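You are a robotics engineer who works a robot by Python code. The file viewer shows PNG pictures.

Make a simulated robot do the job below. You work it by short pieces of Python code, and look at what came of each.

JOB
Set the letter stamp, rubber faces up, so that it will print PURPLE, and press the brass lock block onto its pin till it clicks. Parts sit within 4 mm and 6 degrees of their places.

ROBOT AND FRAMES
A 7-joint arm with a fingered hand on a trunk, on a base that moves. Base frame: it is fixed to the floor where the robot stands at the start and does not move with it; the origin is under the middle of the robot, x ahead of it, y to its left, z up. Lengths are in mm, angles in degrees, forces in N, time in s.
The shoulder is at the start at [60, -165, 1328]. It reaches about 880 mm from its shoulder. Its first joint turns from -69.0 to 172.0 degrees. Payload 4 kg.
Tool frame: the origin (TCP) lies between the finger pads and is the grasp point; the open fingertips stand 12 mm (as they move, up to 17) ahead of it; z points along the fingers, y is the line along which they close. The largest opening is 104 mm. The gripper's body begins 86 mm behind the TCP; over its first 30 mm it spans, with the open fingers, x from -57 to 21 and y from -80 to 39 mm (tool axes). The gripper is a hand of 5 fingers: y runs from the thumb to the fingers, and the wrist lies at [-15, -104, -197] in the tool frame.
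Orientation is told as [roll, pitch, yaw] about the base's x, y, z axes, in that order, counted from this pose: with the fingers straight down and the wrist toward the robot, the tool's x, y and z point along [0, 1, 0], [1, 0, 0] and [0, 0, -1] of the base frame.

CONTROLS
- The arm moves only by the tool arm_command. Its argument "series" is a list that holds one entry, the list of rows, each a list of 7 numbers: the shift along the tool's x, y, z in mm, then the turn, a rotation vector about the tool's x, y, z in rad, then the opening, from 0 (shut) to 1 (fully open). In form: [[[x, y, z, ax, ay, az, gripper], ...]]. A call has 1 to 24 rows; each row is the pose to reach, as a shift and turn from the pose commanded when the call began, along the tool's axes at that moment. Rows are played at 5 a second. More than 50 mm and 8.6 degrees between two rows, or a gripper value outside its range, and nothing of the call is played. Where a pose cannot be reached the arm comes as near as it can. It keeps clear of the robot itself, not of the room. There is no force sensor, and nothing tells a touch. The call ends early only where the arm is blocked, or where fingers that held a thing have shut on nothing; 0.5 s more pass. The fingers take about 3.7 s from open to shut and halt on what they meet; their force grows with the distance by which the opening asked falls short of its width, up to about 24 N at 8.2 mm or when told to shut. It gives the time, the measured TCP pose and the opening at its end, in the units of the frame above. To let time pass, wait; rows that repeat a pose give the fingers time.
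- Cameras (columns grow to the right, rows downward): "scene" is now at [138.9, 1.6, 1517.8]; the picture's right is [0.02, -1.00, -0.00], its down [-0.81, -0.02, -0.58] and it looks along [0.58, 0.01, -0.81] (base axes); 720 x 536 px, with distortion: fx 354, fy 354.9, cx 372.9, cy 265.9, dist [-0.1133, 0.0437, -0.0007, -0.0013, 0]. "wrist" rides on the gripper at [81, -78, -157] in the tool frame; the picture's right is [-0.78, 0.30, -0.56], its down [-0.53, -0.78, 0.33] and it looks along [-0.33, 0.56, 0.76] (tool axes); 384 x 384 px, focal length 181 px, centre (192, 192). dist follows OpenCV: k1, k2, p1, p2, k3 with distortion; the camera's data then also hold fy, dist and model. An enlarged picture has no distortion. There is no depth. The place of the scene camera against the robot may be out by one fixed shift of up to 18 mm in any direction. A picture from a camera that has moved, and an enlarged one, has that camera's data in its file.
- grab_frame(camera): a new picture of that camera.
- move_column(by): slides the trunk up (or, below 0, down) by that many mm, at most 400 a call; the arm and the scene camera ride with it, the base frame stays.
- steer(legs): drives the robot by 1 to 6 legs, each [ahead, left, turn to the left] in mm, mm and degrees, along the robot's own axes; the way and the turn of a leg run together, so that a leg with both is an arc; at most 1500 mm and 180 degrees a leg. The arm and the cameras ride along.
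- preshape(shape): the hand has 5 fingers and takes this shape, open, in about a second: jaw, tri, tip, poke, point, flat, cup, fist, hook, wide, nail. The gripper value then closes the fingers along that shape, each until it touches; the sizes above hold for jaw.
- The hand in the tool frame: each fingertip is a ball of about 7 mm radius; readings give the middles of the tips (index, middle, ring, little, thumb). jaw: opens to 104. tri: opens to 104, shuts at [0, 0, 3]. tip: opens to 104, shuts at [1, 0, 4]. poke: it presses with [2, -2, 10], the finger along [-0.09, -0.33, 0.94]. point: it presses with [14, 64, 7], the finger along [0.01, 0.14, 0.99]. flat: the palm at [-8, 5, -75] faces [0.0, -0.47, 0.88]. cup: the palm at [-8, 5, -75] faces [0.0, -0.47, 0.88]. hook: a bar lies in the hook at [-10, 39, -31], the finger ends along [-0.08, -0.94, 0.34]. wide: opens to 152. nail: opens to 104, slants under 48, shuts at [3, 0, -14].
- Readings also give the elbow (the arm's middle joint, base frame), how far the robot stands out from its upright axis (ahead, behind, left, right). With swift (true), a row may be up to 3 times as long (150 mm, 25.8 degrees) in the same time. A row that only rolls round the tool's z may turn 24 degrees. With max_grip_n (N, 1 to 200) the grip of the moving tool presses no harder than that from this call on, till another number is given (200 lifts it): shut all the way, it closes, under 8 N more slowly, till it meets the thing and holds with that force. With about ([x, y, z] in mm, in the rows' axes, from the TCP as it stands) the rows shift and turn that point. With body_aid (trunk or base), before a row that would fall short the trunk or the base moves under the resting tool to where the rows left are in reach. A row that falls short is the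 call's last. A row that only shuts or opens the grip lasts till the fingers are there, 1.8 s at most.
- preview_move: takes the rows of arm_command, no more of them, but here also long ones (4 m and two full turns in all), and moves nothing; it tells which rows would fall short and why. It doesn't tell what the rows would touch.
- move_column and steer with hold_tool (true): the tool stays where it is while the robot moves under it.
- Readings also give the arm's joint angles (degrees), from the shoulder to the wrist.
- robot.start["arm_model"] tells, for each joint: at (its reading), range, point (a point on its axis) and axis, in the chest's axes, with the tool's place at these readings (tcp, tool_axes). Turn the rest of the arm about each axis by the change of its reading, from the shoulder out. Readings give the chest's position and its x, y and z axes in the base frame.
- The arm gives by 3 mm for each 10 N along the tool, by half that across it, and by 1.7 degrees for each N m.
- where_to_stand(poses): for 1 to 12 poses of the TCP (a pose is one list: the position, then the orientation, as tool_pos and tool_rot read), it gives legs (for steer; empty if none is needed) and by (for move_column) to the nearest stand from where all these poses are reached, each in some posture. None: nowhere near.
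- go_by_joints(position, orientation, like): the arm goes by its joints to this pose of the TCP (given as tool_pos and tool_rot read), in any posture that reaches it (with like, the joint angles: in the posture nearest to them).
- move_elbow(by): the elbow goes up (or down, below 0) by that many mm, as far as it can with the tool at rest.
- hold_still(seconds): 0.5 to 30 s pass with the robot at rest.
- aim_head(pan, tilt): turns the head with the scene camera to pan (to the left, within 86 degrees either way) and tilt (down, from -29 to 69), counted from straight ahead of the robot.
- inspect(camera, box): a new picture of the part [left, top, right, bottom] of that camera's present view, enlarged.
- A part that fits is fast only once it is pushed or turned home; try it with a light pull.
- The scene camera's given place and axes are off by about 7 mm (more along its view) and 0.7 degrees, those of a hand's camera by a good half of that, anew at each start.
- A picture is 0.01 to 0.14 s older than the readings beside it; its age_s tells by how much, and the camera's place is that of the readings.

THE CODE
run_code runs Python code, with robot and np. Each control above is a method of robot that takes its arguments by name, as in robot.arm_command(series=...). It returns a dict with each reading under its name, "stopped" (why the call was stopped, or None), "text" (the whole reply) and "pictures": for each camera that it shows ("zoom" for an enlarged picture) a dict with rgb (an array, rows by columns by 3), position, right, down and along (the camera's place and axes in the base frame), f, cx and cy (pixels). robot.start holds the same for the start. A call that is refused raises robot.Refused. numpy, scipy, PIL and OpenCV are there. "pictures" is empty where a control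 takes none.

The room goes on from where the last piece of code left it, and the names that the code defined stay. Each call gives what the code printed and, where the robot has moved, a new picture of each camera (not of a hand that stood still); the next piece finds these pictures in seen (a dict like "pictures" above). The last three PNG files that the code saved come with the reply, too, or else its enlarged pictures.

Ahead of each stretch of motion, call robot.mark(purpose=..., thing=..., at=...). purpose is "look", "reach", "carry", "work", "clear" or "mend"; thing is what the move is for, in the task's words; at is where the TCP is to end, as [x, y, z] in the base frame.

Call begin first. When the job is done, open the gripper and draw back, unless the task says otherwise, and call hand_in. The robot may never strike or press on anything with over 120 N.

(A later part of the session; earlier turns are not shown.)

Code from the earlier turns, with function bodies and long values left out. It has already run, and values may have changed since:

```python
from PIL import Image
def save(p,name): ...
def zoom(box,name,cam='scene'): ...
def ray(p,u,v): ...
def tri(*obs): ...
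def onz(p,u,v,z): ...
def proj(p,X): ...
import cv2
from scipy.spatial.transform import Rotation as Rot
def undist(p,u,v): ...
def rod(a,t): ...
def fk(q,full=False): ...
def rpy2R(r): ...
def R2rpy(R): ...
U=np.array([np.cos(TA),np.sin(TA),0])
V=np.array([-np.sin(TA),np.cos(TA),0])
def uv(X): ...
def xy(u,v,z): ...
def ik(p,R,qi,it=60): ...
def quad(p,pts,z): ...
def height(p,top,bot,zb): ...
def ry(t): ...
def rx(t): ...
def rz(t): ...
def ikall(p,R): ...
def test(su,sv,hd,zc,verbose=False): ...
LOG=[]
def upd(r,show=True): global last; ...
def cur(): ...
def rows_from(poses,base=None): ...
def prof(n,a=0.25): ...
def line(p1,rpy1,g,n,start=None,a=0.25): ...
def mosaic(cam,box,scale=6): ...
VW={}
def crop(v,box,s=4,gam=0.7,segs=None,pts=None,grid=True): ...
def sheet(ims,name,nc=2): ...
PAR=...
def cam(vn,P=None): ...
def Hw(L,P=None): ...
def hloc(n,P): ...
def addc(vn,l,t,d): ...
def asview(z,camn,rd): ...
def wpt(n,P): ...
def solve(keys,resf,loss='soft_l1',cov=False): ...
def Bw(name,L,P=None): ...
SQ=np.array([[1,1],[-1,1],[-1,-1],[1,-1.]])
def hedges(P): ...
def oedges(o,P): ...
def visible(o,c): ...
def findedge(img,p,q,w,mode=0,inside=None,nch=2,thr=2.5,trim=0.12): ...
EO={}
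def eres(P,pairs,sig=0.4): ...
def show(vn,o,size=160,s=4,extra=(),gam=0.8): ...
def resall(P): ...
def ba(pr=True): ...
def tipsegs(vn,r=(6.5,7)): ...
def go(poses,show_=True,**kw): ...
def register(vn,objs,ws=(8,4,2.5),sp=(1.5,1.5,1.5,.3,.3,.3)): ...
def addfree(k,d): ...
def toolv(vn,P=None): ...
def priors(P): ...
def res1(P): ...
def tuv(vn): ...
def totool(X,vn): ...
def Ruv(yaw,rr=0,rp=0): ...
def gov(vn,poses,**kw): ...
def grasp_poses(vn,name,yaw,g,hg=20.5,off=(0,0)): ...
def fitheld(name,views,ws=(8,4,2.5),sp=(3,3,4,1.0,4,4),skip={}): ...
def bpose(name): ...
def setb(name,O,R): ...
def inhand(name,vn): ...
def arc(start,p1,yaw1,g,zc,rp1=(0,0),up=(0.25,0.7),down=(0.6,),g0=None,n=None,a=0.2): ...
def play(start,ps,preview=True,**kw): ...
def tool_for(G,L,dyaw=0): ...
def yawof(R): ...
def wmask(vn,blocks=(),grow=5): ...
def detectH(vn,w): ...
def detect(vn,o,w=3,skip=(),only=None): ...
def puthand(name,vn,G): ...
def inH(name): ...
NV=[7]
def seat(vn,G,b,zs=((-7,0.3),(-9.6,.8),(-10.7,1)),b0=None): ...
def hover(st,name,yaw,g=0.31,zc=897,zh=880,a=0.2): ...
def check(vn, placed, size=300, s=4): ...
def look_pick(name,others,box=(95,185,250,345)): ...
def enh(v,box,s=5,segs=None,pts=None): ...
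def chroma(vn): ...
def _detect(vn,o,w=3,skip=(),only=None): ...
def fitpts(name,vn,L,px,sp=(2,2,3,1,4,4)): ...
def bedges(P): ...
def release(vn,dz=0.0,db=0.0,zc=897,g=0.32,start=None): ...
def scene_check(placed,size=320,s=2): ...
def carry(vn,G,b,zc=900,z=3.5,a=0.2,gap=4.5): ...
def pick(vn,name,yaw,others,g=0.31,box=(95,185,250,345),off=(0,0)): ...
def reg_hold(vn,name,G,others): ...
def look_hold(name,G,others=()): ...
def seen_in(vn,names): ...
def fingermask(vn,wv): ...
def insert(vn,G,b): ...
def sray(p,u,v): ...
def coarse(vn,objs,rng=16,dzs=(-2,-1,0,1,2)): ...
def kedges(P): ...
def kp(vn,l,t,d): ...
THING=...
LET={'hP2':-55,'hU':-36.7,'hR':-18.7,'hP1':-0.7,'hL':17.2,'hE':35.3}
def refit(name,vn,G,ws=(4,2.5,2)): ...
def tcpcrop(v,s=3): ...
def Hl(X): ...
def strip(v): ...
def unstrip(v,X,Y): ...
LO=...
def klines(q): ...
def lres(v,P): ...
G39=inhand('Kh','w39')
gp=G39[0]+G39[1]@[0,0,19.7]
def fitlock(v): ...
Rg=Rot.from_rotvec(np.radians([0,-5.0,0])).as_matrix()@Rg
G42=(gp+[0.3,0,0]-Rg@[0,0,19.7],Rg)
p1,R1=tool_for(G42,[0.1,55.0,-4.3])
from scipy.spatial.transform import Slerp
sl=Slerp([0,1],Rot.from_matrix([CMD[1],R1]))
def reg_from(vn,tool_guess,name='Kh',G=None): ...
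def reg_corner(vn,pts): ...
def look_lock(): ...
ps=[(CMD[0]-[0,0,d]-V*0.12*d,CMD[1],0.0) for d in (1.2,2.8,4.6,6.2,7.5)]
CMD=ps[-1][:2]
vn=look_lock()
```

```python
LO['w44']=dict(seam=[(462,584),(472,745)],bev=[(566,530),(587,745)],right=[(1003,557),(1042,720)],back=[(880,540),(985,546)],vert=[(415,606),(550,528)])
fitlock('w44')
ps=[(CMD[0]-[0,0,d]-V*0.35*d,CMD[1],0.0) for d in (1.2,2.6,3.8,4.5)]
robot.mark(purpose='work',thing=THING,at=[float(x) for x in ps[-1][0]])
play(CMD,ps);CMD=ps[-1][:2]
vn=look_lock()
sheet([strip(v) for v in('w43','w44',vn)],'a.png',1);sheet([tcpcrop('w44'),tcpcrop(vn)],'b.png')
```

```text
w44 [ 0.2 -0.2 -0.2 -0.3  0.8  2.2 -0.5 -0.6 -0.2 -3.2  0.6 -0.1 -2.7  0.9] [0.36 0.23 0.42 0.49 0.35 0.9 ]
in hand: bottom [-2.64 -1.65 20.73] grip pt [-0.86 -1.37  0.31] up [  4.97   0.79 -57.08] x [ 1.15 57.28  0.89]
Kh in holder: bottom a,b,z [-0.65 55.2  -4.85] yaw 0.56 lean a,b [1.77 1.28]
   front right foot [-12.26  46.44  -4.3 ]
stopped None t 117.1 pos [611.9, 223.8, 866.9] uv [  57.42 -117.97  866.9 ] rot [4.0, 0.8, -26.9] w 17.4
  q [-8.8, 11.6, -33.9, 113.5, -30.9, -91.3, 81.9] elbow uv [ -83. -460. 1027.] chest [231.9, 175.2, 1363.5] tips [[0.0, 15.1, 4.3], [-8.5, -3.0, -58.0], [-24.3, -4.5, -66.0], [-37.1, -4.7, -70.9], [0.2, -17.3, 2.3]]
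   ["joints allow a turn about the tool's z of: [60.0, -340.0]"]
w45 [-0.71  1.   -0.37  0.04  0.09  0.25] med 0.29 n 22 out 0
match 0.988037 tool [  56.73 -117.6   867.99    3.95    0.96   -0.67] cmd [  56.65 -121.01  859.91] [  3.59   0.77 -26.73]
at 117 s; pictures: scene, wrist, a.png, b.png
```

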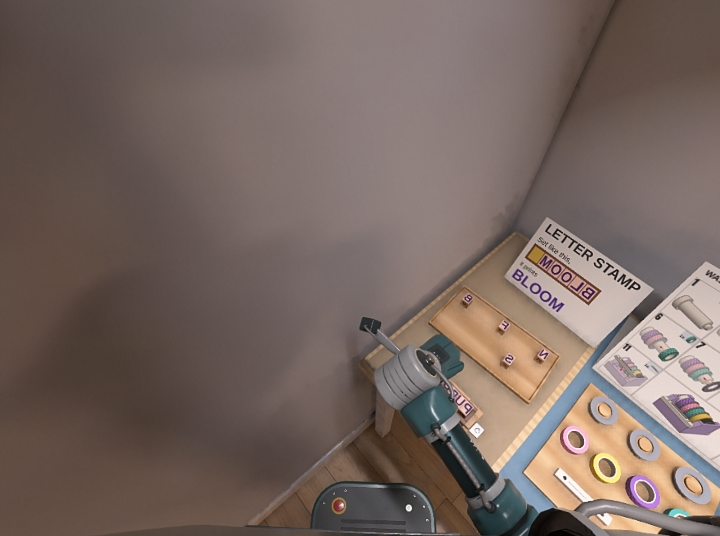

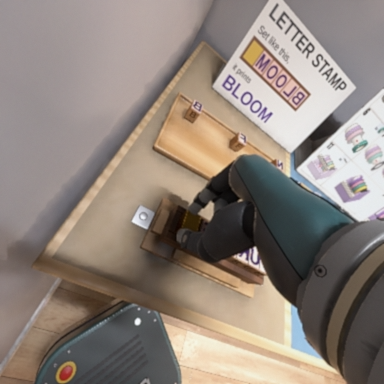

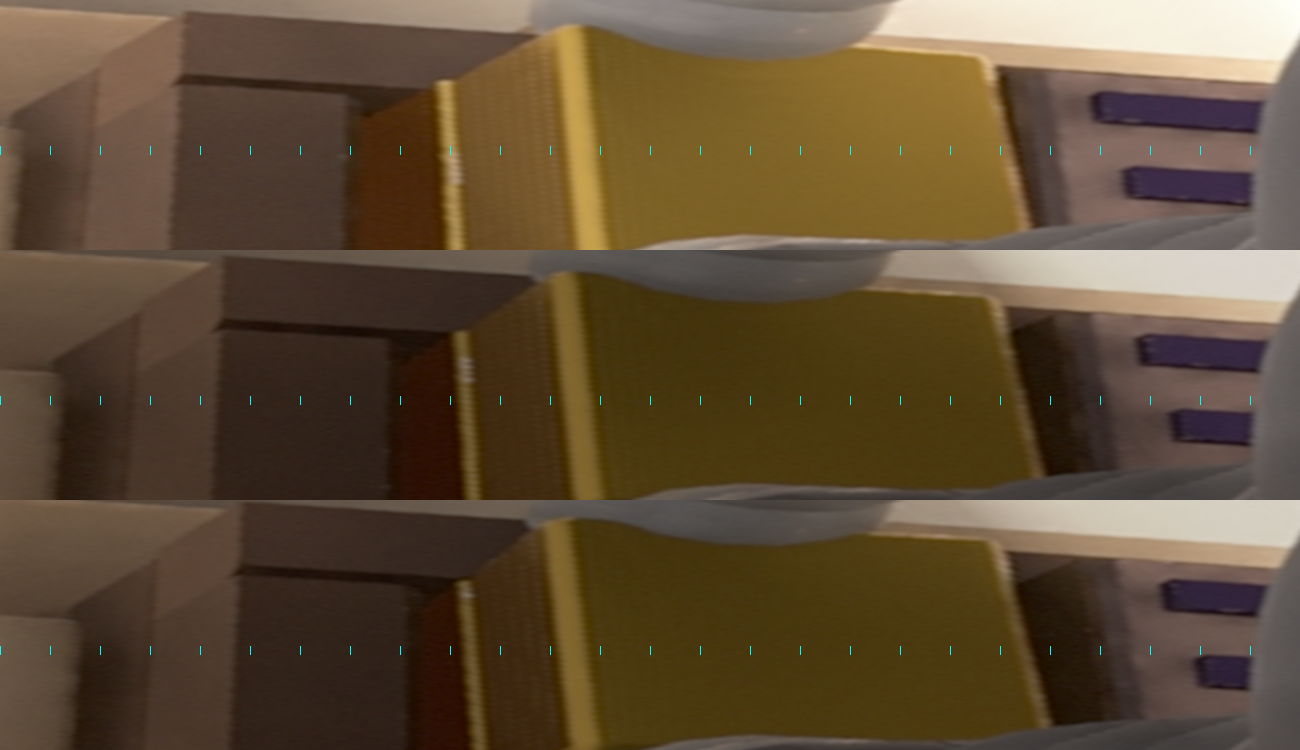

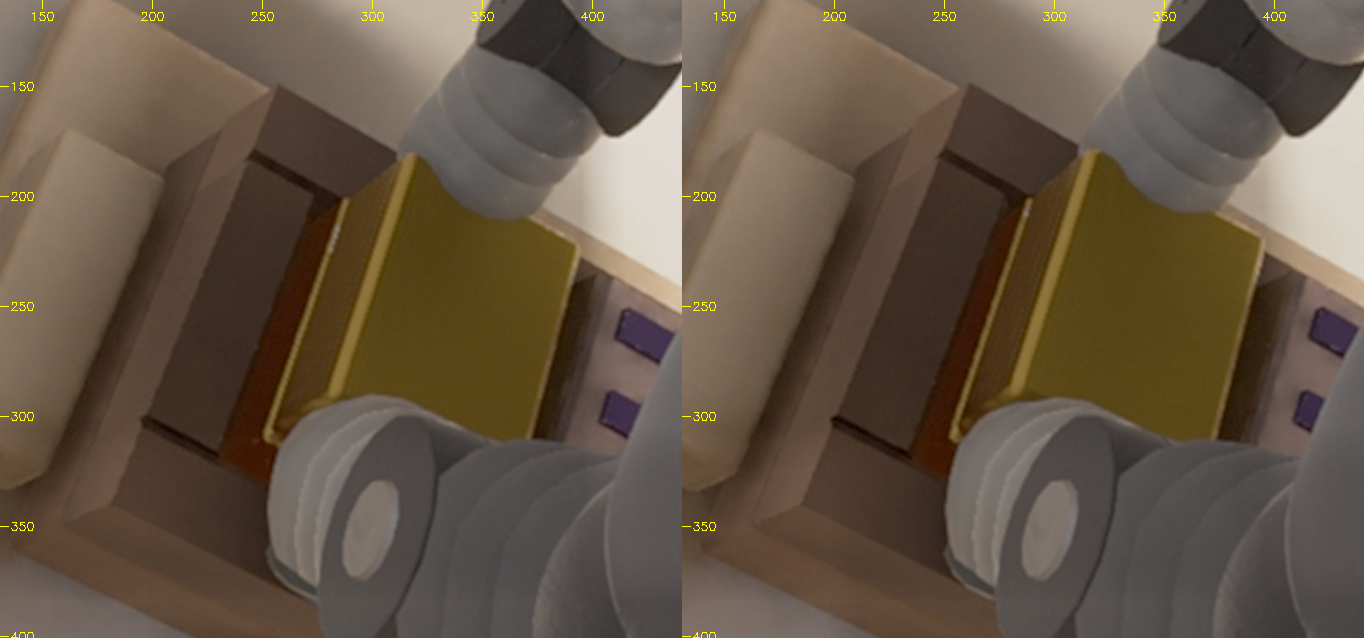

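```python
ps=[(CMD[0]-[0,0,d]-V*0.3*d-U*0.1*d,CMD[1],0.0) for d in (1.2,2.6,3.8,4.5)]
robot.mark(purpose='work',thing=THING,at=[float(x) for x in ps[-1][0]])
r=upd(robot.arm_command(series=[rows_from(ps,CMD)]));CMD=ps[-1][:2];print(r['text'][-400:])
vn=look_lock()
sheet([strip(v) for v in('w44','w45',vn)],'a.png',1);sheet([tcpcrop('w45'),tcpcrop(vn)],'b.png')
for l in LOG[-5:]: print(l['t'],l['chest position'],l['chest axes'][2],l['joint angles'])
```

```text
stopped None t 118.0 pos [612.7, 223.1, 864.0] uv [  58.45 -118.24  864.  ] rot [4.1, 0.8, -26.9] w 18.1
  q [-9.0, 11.6, -33.9, 113.2, -31.0, -90.7, 82.2] elbow uv [ -83. -462. 1031.] chest [232.1, 175.2, 1363.5] tips [[1.3, 15.2, 2.6], [-8.5, -3.0, -58.0], [-24.3, -4.5, -66.0], [-37.1, -4.7, -70.9], [1.4, -16.9, 3.5]]
.9, 113.2, -31.0, -90.7, 82.2]
elbow: [334.6, -23.8, 1031.0]
joints allow a turn about the tool's z of: [60.0, -120.0]
trunk travel left (down, up): [-859.0, 51.0]
robot x, y, heading: [230.2, 176.6, 20.9]
stands out: [411.0, 240.0, 240.0, 292.0]
chest position: [232.1, 175.2, 1363.5]
chest axes: [[0.9332, 0.3593, 0.0001], [-0.3593, 0.9332, 0.0002], [0.0, -0.0002, 1.0]]
head pan, tilt: [1.2, 54.5]
w46 [-0.67  1.07  0.25 -0.03  0.01  0.28] med 0.38 n 22 out 0
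match 0.98022103 tool [  57.17 -118.1   864.87    4.13    0.75   -0.69] cmd [  56.2  -122.36  855.41] [  3.59   0.77 -26.73]
113.8 [231.9, 176.4, 1365.3] [0.0006, 0.0, 1.0] [-5.9, 9.9, -35.1, 111.4, -31.5, -96.7, 78.6]
114.8 [233.0, 174.5, 1363.2] [0.0009, -0.0008, 1.0] [-8.4, 11.4, -34.1, 114.1, -30.9, -92.8, 81.2]
116.0 [232.4, 174.8, 1363.6] [0.0003, -0.0006, 1.0] [-8.6, 11.4, -34.0, 113.7, -31.0, -92.0, 81.7]
117.1 [231.9, 175.2, 1363.5] [-0.0001, -0.0003, 1.0] [-8.8, 11.6, -33.9, 113.5, -30.9, -91.3, 81.9]
118.0 [232.1, 175.2, 1363.5] [0.0, -0.0002, 1.0] [-9.0, 11.6, -33.9, 113.2, -31.0, -90.7, 82.2]
at 118 s; pictures: scene, wrist, a.png, b.png
```

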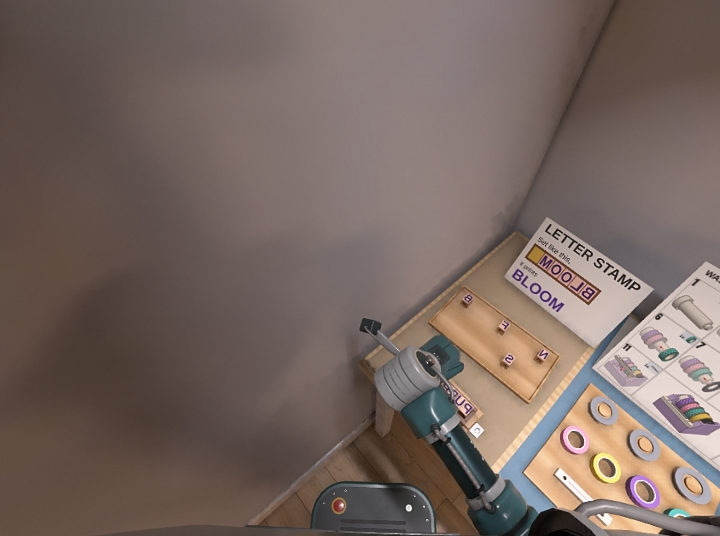

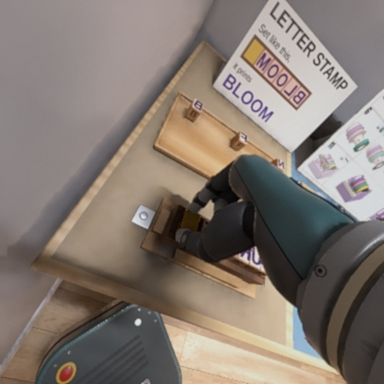

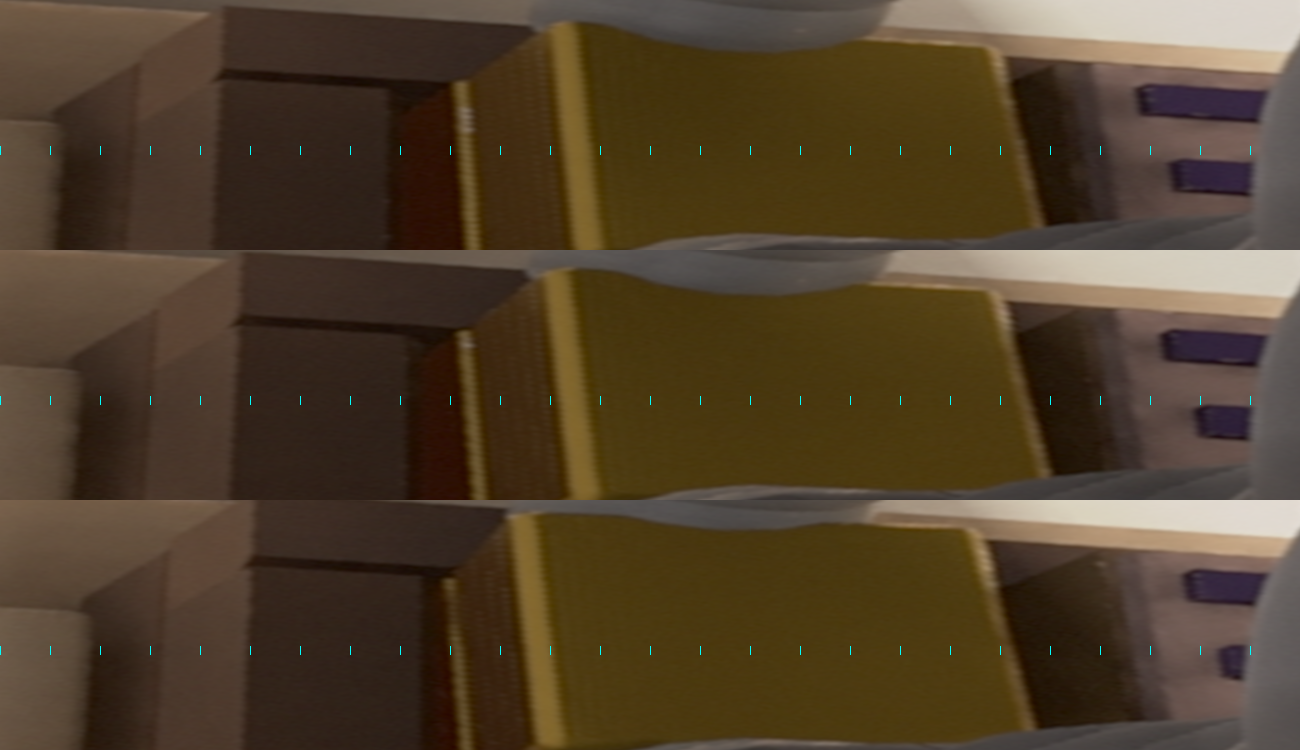

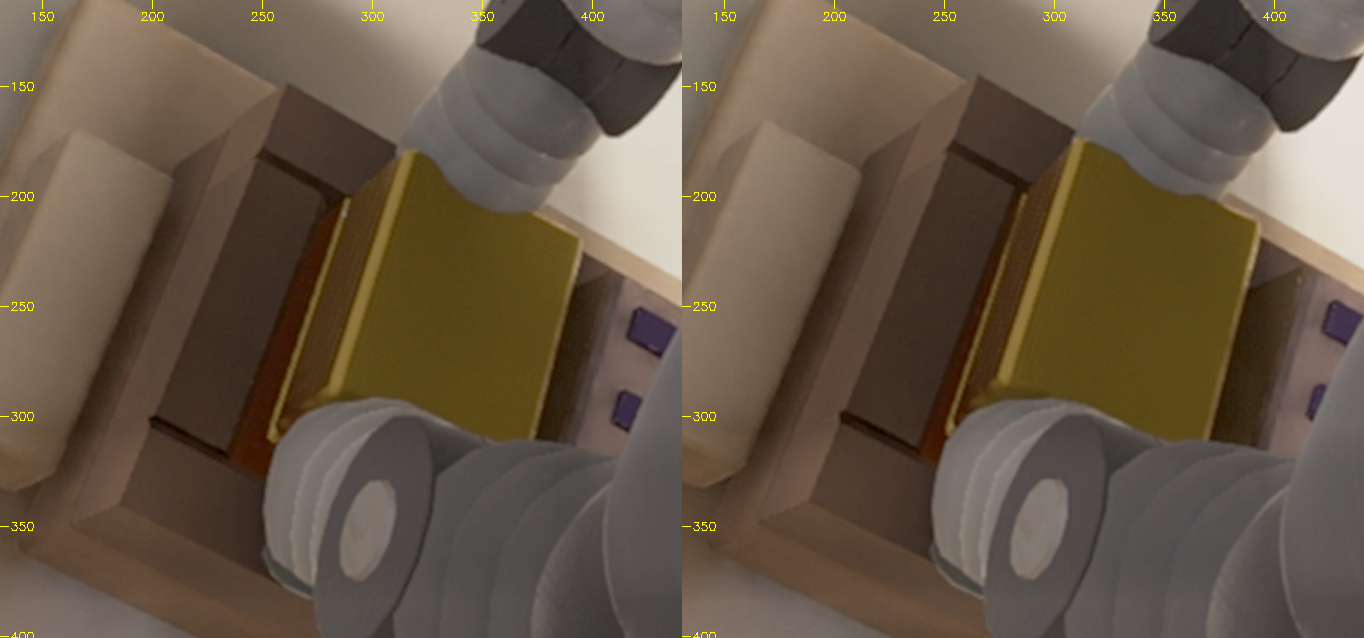

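```python
p1=xy(56.7,-118.2,866.6)
ps=[(CMD[0]+(p1-CMD[0])*k,CMD[1],0.0) for k in (.25,.6,.88,1)]
robot.mark(purpose='mend',thing=THING,at=[float(x) for x in p1])
r=upd(robot.arm_command(series=[rows_from(ps,CMD)]));CMD=ps[-1][:2]
vn=look_lock()
sheet([strip(v) for v in('w43','w46',vn)],'a.png',1);sheet([tcpcrop('w46'),tcpcrop(vn)],'b.png')
for l in LOG[-2:]: print(l['t'],l['chest position'],l['chest axes'][2],l['joint angles'])
```

```text
stopped None t 118.9 pos [611.4, 221.6, 865.9] uv [  57.94 -120.16  865.9 ] rot [3.3, 1.1, -27.0] w 17.8
  q [-8.3, 11.8, -34.4, 113.3, -30.7, -92.1, 82.1] elbow uv [ -81. -461. 1029.] chest [233.5, 174.5, 1364.1] tips [[1.1, 15.0, 4.1], [-8.5, -3.0, -58.0], [-24.3, -4.5, -66.0], [-37.1, -4.7, -70.9], [1.5, -19.0, 2.6]]
w47 [-0.99 -0.04 -0.1  -0.03  0.07  0.16] med 0.31 n 22 out 0
match 0.9887463 tool [  57.12 -118.18  866.76    3.29    1.13   -0.83] cmd [  56.7 -118.2  866.6] [  3.59   0.77 -26.73]
118.0 [232.1, 175.2, 1363.5] [0.0, -0.0002, 1.0] [-9.0, 11.6, -33.9, 113.2, -31.0, -90.7, 82.2]
118.9 [233.5, 174.5, 1364.1] [0.0013, -0.0007, 1.0] [-8.3, 11.8, -34.4, 113.3, -30.7, -92.1, 82.1]
at 119 s; pictures: scene, wrist, a.png, b.png
```

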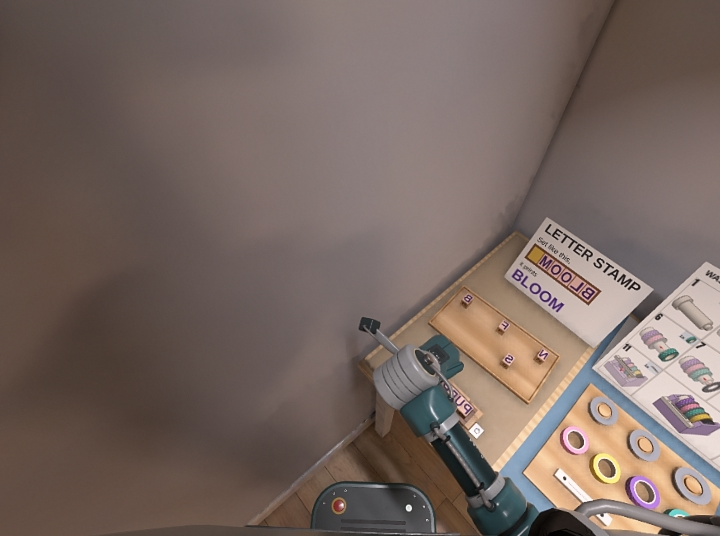

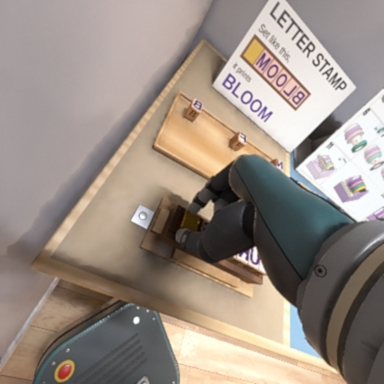

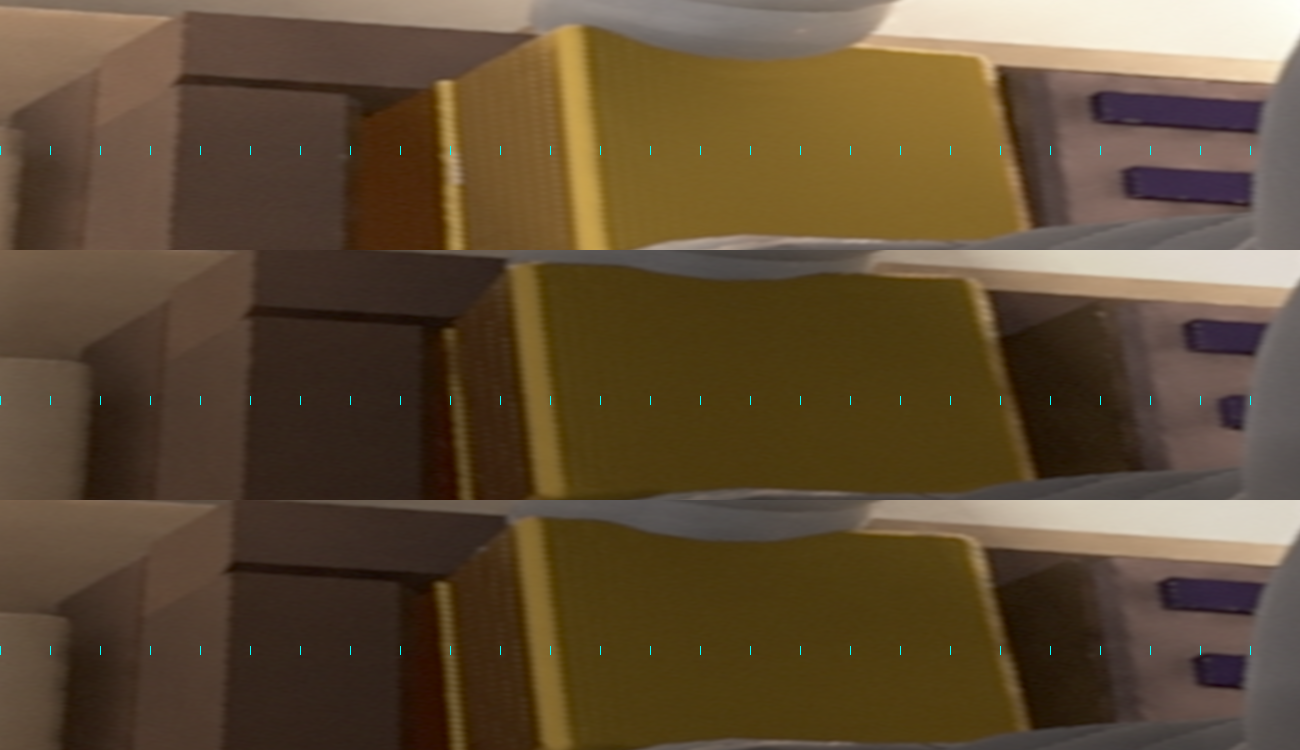

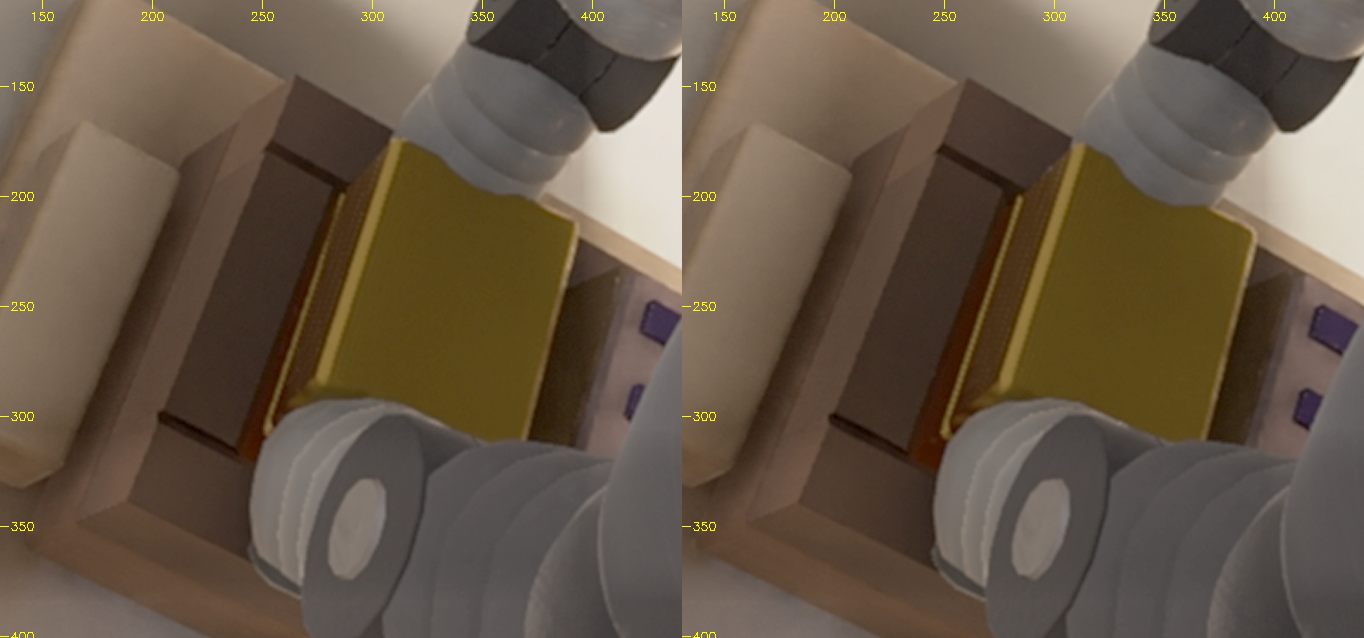

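```python
t,R=CMD
ps=[(t,R,0.32),(t+[0,0,5],R,0.32),(t+[0,0,16],R,0.32)]
p1=xy(55.2,-121,897);y0,rp0=yawof(R)
for s_ in prof(11,0.2): ps.append((np.r_[t[:2]+(p1-t)[:2]*s_,t[2]+24+(897-t[2]-24)*min(1,3*s_)],Ruv(y0+(70-y0)*s_,*(rp0*(1-s_))),0.32))
robot.mark(purpose='reach',thing=THING,at=[float(x) for x in xy(55.2,-121,880)])
if play(CMD,ps):
    CMD=ps[-1][:2]
    r=upd(robot.preshape(shape='poke'))
    vn='w%d'%NV[0];vs='s%d'%NV[0];NV[0]+=1
    VW[vn]=mosaic('wrist',[110,170,240,330]);VW[vs]=mosaic('scene',[385,345,505,435]);save(VW[vn],'a.png');Image.fromarray(crop(VW[vs],[100,20,560,520],2.2,.8)).save('b.png')
```

```text
stopped None t 122.9 pos [609.4, 220.4, 894.9] uv [  56.67 -122.12  894.9 ] rot [-0.1, 0.4, 43.4] w 33.5
  q [0.6, 44.3, -43.7, 123.5, 10.0, -59.1, 36.3] elbow uv [  77. -537. 1112.] chest [233.4, 173.0, 1364.3] tips [[0.7, 24.0, 3.6], [-9.1, -4.2, -47.6], [-25.1, -6.9, -55.3], [-36.2, -7.7, -62.7], [-0.2, -24.5, 3.3]]
   ["joints allow a turn about the tool's z of: [110.0, -260.0]"]
stopped None t 124.5 pos [609.6, 220.0, 895.0] uv [  57.02 -122.39  895.  ] rot [0.2, 0.4, 43.3] w 0.0
  q [0.5, 44.3, -43.6, 123.5, 10.0, -59.0, 36.4] elbow uv [  76. -538. 1111.] chest [233.2, 172.8, 1364.3] tips [[1.2, 4.9, 3.7], [-9.8, -3.6, -42.3], [-24.5, -7.4, -49.3], [-38.8, -9.8, -55.9], [8.5, 0.6, -39.3]]
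at 124 s; pictures: scene, wrist, a.png, b.png
```

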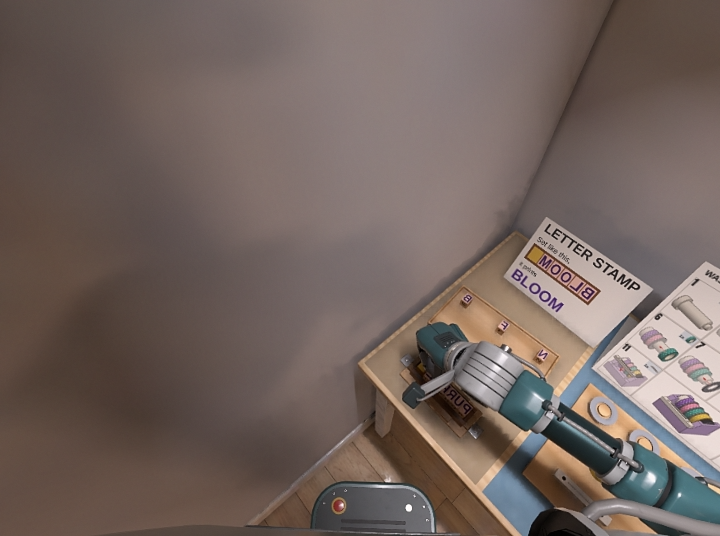

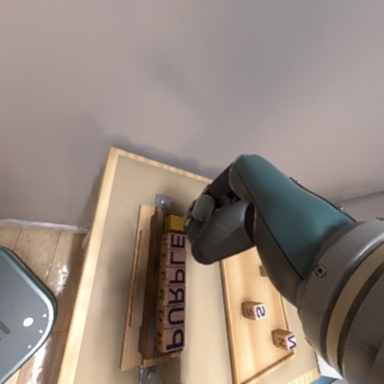

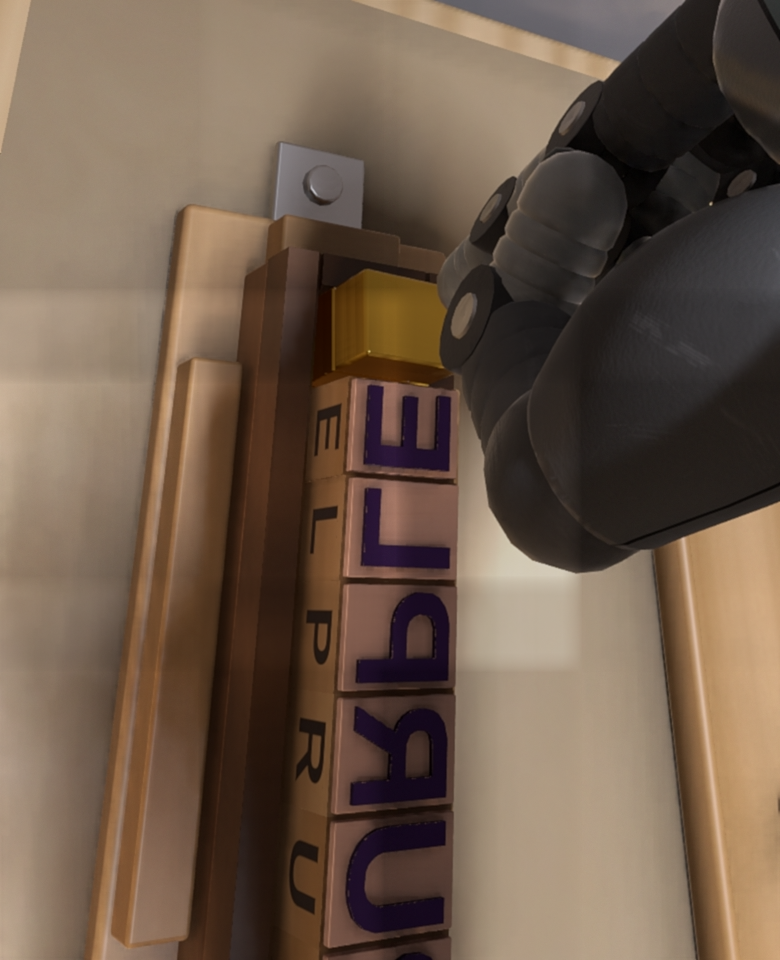

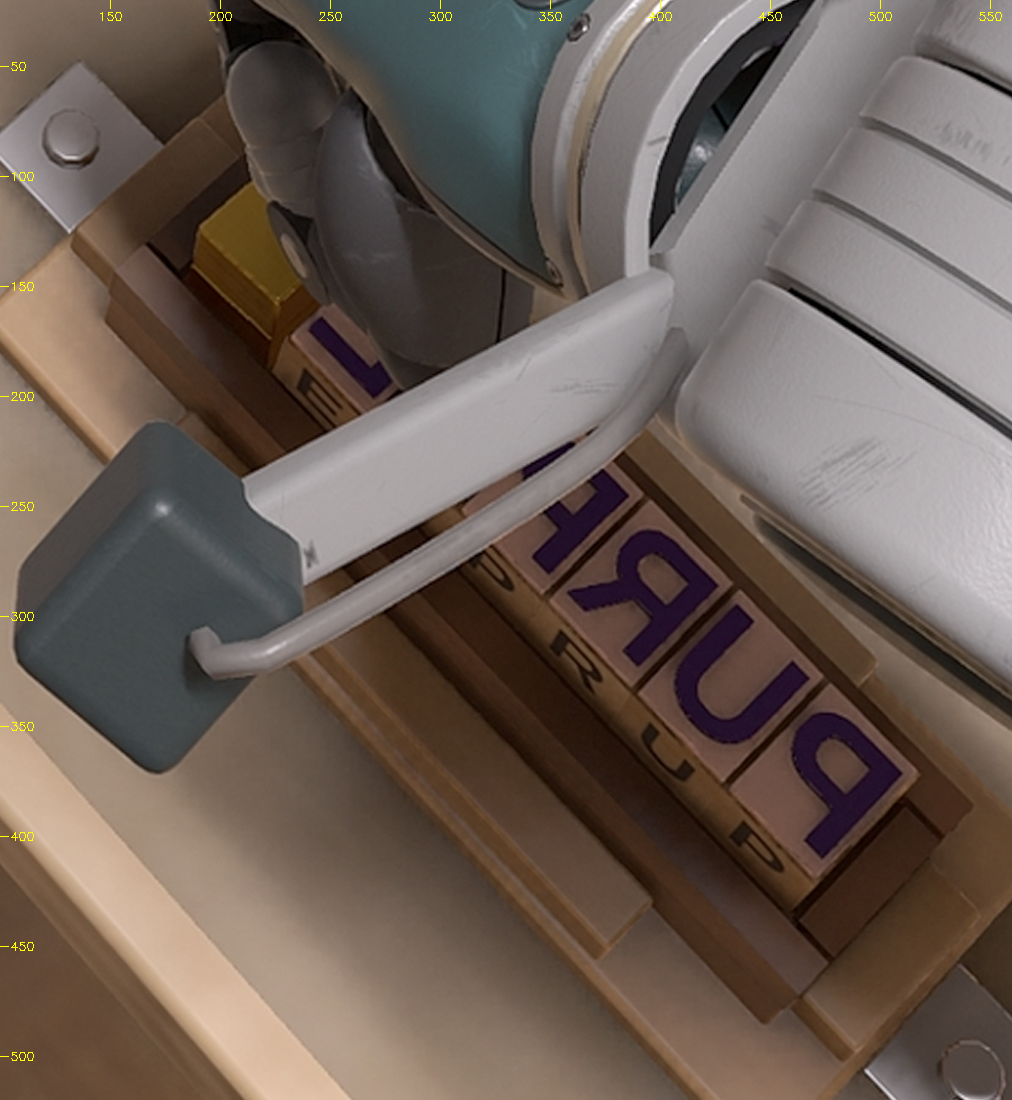

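```python
VW['w48z']=mosaic('wrist',[150,205,198,253],scale=8)
VW['s48z']=mosaic('scene',[405,358,445,388],scale=18)
sheet([enh(VW['w48z'],[0,20,330,300],3.6)],'a.png',1)
sheet([enh(VW['s48z'],[0,0,700,530],1.8)],'b.png',1)
print({k:VW['w48z'][k] for k in('f','cx','cy')},{k:VW['s48z'][k] for k in('f','cx','cy')})
```

```text
{'f': 1451.2, 'cx': np.float64(335.5), 'cy': np.float64(-104.50000000000001)} {'f': 5068.2, 'cx': np.float64(-399.2), 'cy': np.float64(-1283.1)}
at 124 s; pictures: a.png, b.png
```

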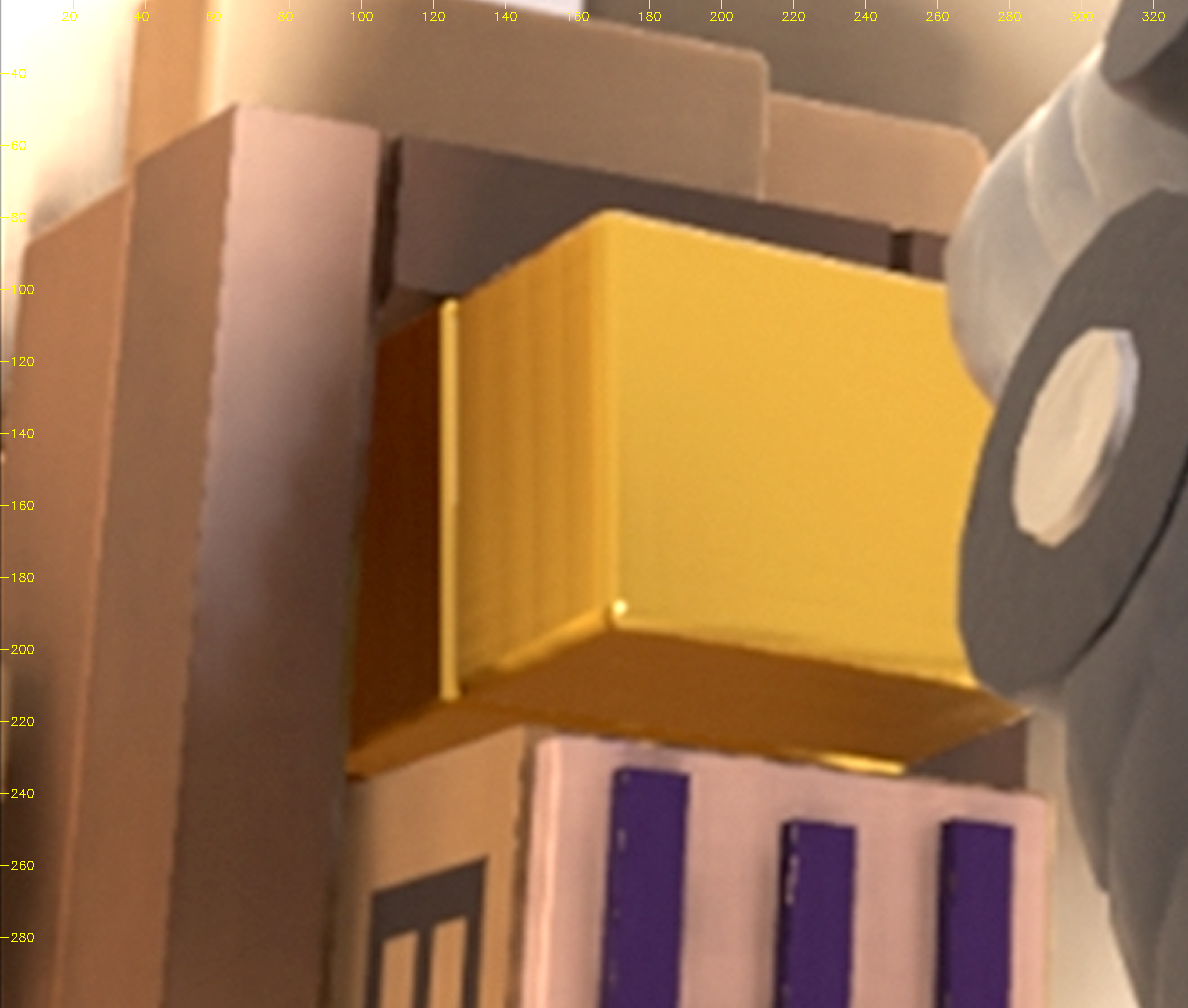

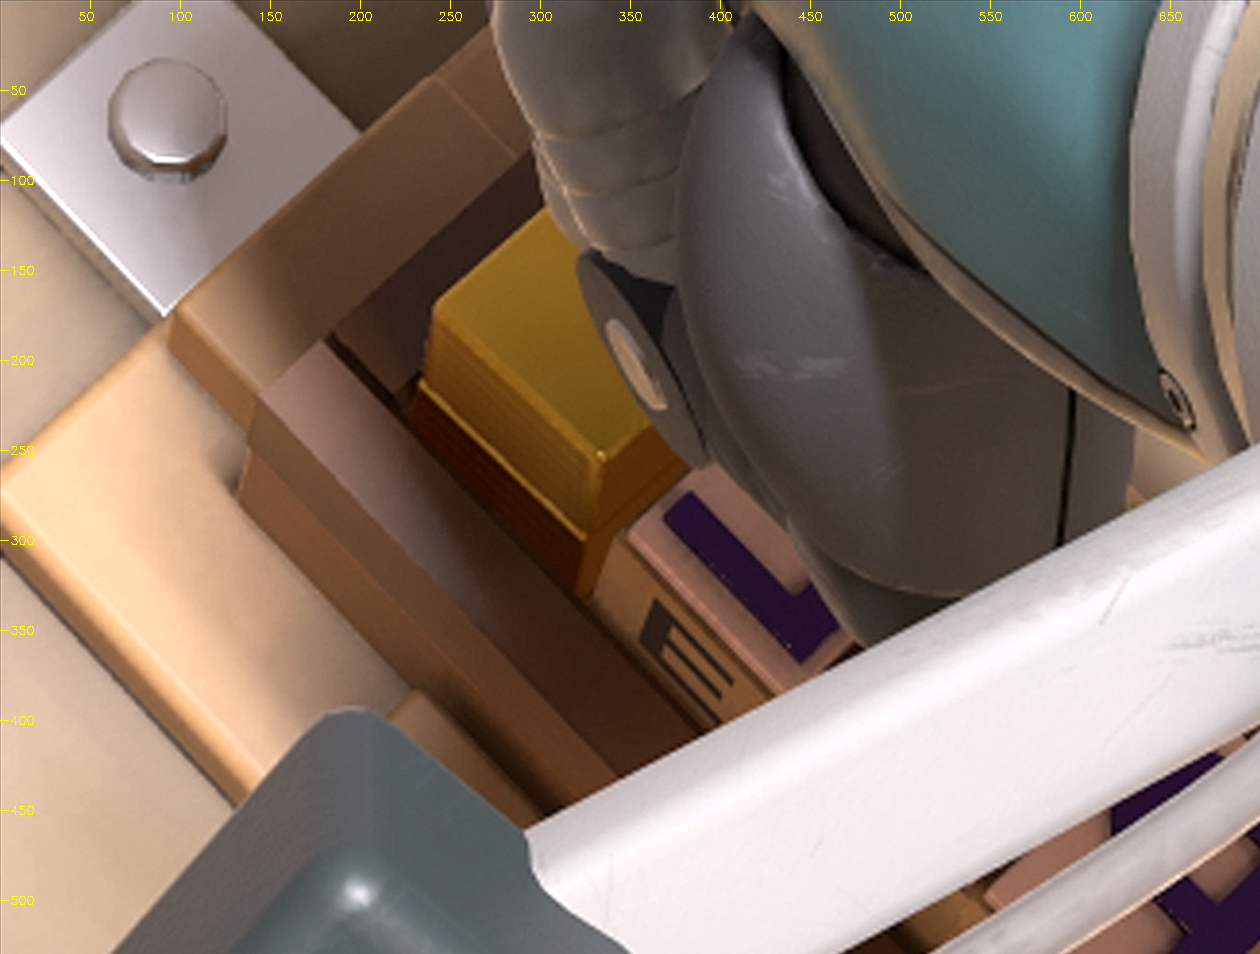

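```python
def conv(src,dst,p): return (np.array(p)-[VW[src]['cx'],VW[src]['cy']])/VW[src]['f']*VW[dst]['f']+[VW[dst]['cx'],VW[dst]['cy']]
fw=lambda X,Y:conv('w48z','w48',((X-1.3)/3.6,20+(Y-1.3)/3.6));fs=lambda X,Y:conv('s48z','s48',((X-.4)/1.8,(Y-.4)/1.8))
HPt={'w48':{k:fw(*p) for k,p in dict(o_FL=(237,103),i_FL=(380,128),eo_FL=(402,138),ei_FL=(396,288),eo_BL=(893,229),i_BL=(916,232)).items()},
's48':{k:fs(*p) for k,p in dict(o_FL=(259,399),i_FL=(322,339),eo_FL=(334,331),ei_FL=(396,395)).items()}}
for v in HPt:
    PAR['v_'+v]=np.zeros(6);sp=[1.2,1.2,.7,.15,.15,.15] if v[0]=='w' else [1,1,.5,.1,.1,.1]
    f1=lambda P:np.concatenate([(proj(cam(v,P),Hw(hloc(n,P),P))-p)/.5 for n,p in HPt[v].items()]+[P['v_'+v]/sp])
    s,sd=solve(['v_'+v],f1)
    if v=='w48':
        wmask(v,['Kh',*LET],3);detect(v,'H',2.5);VW[v]['mask']=None
        for n in('hE','hL','hP1','hR','hU'): detect(v,n,3,only=[1,3])
        s,sd=solve(['v_'+v],lambda P:np.concatenate([f1(P)]+eres(P,[(v,o) for o in('H','hE','hL','hP1','hR','hU')])))
    print(v,PAR['v_'+v],s.fun[:12].round(1))
print(tuv('w48'))
KO=[('w48',(-11.35,8.4,22.75),fw(606,213)),('w48',(-11.35,-8.35,22.7),fw(614,615)),('w48',(-11.6,8.55,10.45),fw(449,303)),('w48',(-11.6,-8.55,10.45),fw(450,697)),('w48',(11.6,-8.55,10.45),fw(903,769)),
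('s48',(-11.4,8.4,22.7),fs(434,308)),('s48',(-11.35,-8.35,22.7),fs(600,459)),('s48',(-11.6,8.55,10.45),fs(420,382)),('s48',(-11.6,-8.55,10.45),fs(586,540))]
PAR['ks']=np.array([0.])
def ko(L,P): L=np.array(L);L[2]+=P['ks'][0]*(L[2]<15);return L
s,sd=solve(['b_Kh','ks'],lambda P:np.concatenate([(proj(cam(v,P),Bw('Kh',ko(L,P),P))-p)/.6 for v,L,p in KO]));print(s.fun.round(1),sd,PAR['ks']);inH('Kh')
for c_ in SQ: print(c_,Hl(Bw('Kh',[11.7*c_[0],8.7*c_[1],0])))
print('top centre',Hl(Bw('Kh',[0,0,23])))
for i in range(4): print(Hl(tri((cam('w48'),*KO[i][2]),(cam('s48'),*KO[5+i][2]))[0]))
```

```text
w48 [ 2.16 -0.84  1.78  0.08  0.67  0.12] [-0.9  1.3  0.1  1.7  0.8 -0.7 -1.1 -0.2 -0.2 -2.  -1.  -1.7]
s48 [-0.27  0.86 -0.03  0.12  0.04  0.03] [ 0.5 -0.8  0.2  0.5 -0.5 -0.1 -0.4  0.3 -0.3  0.9 -0.1  1.2]
[  56.08 -121.56  896.13    0.73    0.78   69.46]
[ 0.5  1.1 -0.3 -1.9  0.1  0.2 -0.1 -0.9  0.1 -0.7  1.8  0.5  0.4  0.4  0.7  1.9 -0.4  0.3] {'b_Kh': array([0.48, 0.3 , 0.32, 0.65, 0.63, 0.72]), 'ks': array([0.33])} [0.62]
Kh in holder: bottom a,b,z [-1.71 53.53 -6.02] yaw -0.37 lean a,b [6.82 7.49]
[1. 1.] [ 9.83 62.08 -8.55]
[-1.  1.] [-13.41  62.24  -5.76]
[-1. -1.] [-13.25  44.99  -3.49]
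[ 1. -1.] [ 9.99 44.83 -6.28]
top centre [ 1.03 56.54 16.62]
[-10.58  65.09  16.76]
[-9.98 48.34 18.3 ]
[-11.    64.29   2.79]
[-11.45  46.67   6.56]
at 124 s; pictures: none, as the robot has not moved
```

```python
VW['w48b']=mosaic('wrist',[110,170,240,384]);VW['w48'].update({k:VW['w48b'][k] for k in('rgb','cx','cy')});VW['w48'].pop('chr',None)
v='w48';PAR['v_'+v]=np.zeros(6);sp=[1.2,1.2,.8,.12,.12,.12]
f1=lambda P:np.concatenate([(proj(cam(v,P),Hw(hloc(n,P),P))-p)/.5 for n,p in HPt[v].items()]+[P['v_'+v]/sp])
s,sd=solve(['v_'+v],f1);print(PAR['v_'+v],s.fun.round(1));VW[v]['mask']=None
for w in (4,2):
    detect(v,'H',w);i_,m_=EO[v,'H'];k=np.isin(i_,[3,6]);EO[v,'H']=(i_[k],m_[k])
    s,sd=solve(['v_'+v],lambda P:np.concatenate([f1(P)]+eres(P,[(v,'H')])));print(PAR['v_'+v],s.fun.round(1))
print(tuv(v));seen_in(v,list(LET))
s,sd=solve(['b_Kh','ks'],lambda P:np.concatenate([(proj(cam(v,P),Bw('Kh',ko(L,P),P))-p)/.6 for v,L,p in KO]));print(s.fun.round(1),sd,PAR['ks']);inH('Kh')
for c_ in SQ: print(c_,Hl(Bw('Kh',[11.7*c_[0],8.7*c_[1],0])))
for i in range(4): print(Hl(tri((cam('w48'),*KO[i][2]),(cam('s48'),*KO[5+i][2]))[0]))
c=cam(v);sg=[e for o in('H','Kh') for e in proj(c,oedges(o,PAR))]+[e for o in LET for e in proj(c,oedges(o,PAR))[:4]]
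sheet([crop(VW[v],[200,200,520,700],2,.6,sg),crop(VW[v],[150,700,470,1200],2,.6,sg)],'a.png')
```

```text
[ 0.31 -0.35 -0.56 -0.02  0.    0.12] [-0.4  1.1  0.6  1.8  1.3 -0.6 -0.5  0.1 -0.  -1.2 -0.8 -0.9  0.3 -0.3 -0.7 -0.1  0.   1. ]
[ 0.61 -0.4  -0.86 -0.03  0.02  0.16] [-0.9  0.5  0.2  1.3  1.  -1.  -0.9 -0.2  0.  -1.4 -0.7 -1.1  0.5 -0.3 -1.1 -0.3  0.2  1.3  0.3  0.7  0.2 -0.1 -0.5  0.2 -0.5 -0.4 -0.1 -0.1 -0.3 -0.1 -0.
 -0.2 -0.1 -0.1 -0.2  0.1  0.1 -0.7 -0.3 -0.2]
[ 0.61 -0.41 -0.85 -0.03  0.02  0.16] [-0.9  0.6  0.2  1.3  1.  -1.  -0.9 -0.2  0.  -1.4 -0.7 -1.   0.5 -0.3 -1.1 -0.3  0.2  1.4  0.3  0.7  0.3 -0.1 -0.4  0.1 -0.5 -0.4 -0.  -0.2 -0.2 -0.  -0.
 -0.4 -0.1 -0.1 -0.2  0.   0.3 -0.7 -0.3 -0.1]
[  56.25 -121.26  894.8     0.2     0.39   69.5 ]
hP2 t in holder: bottom a,b,z [ -0.05 -54.72 -10.81] yaw -0.23 lean a,b [ 0. -0.]
hU t in holder: bottom a,b,z [  0.01 -36.39 -10.81] yaw -0.21 lean a,b [ 0. -0.]
hR t in holder: bottom a,b,z [  0.03 -18.47 -10.81] yaw -0.04 lean a,b [0. 0.]
hP1 t in holder: bottom a,b,z [ -0.03  -0.62 -10.81] yaw -0.34 lean a,b [0. 0.]
hL t in holder: bottom a,b,z [ -0.16  17.29 -10.81] yaw -0.2 lean a,b [0. 0.]
hE t in holder: bottom a,b,z [ -0.68  35.09 -10.81] yaw -0.54 lean a,b [ 0. -0.]
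[ 0.5  1.2 -0.1 -1.4  0.   0.2 -0.1 -0.5  0.1 -0.6  1.4  0.5 -0.   0.4  0.5  1.4 -0.7 -0.2] {'b_Kh': array([0.45, 0.28, 0.31, 0.61, 0.59, 0.7 ]), 'ks': array([0.33])} [0.63]
Kh in holder: bottom a,b,z [-1.19 53.92 -7.07] yaw -0.21 lean a,b [6.3  7.21]
[1. 1.] [10.34 62.51 -9.46]
[-1.  1.] [-12.91  62.59  -6.87]
[-1. -1.] [-12.73  45.33  -4.69]
[ 1. -1.] [10.52 45.24 -7.27]
[-10.25  65.33  15.64]
[-9.55 48.62 16.9 ]
[-10.93  64.35   2.55]
[-11.3   46.81   6.02]
at 124 s; pictures: a.png
```

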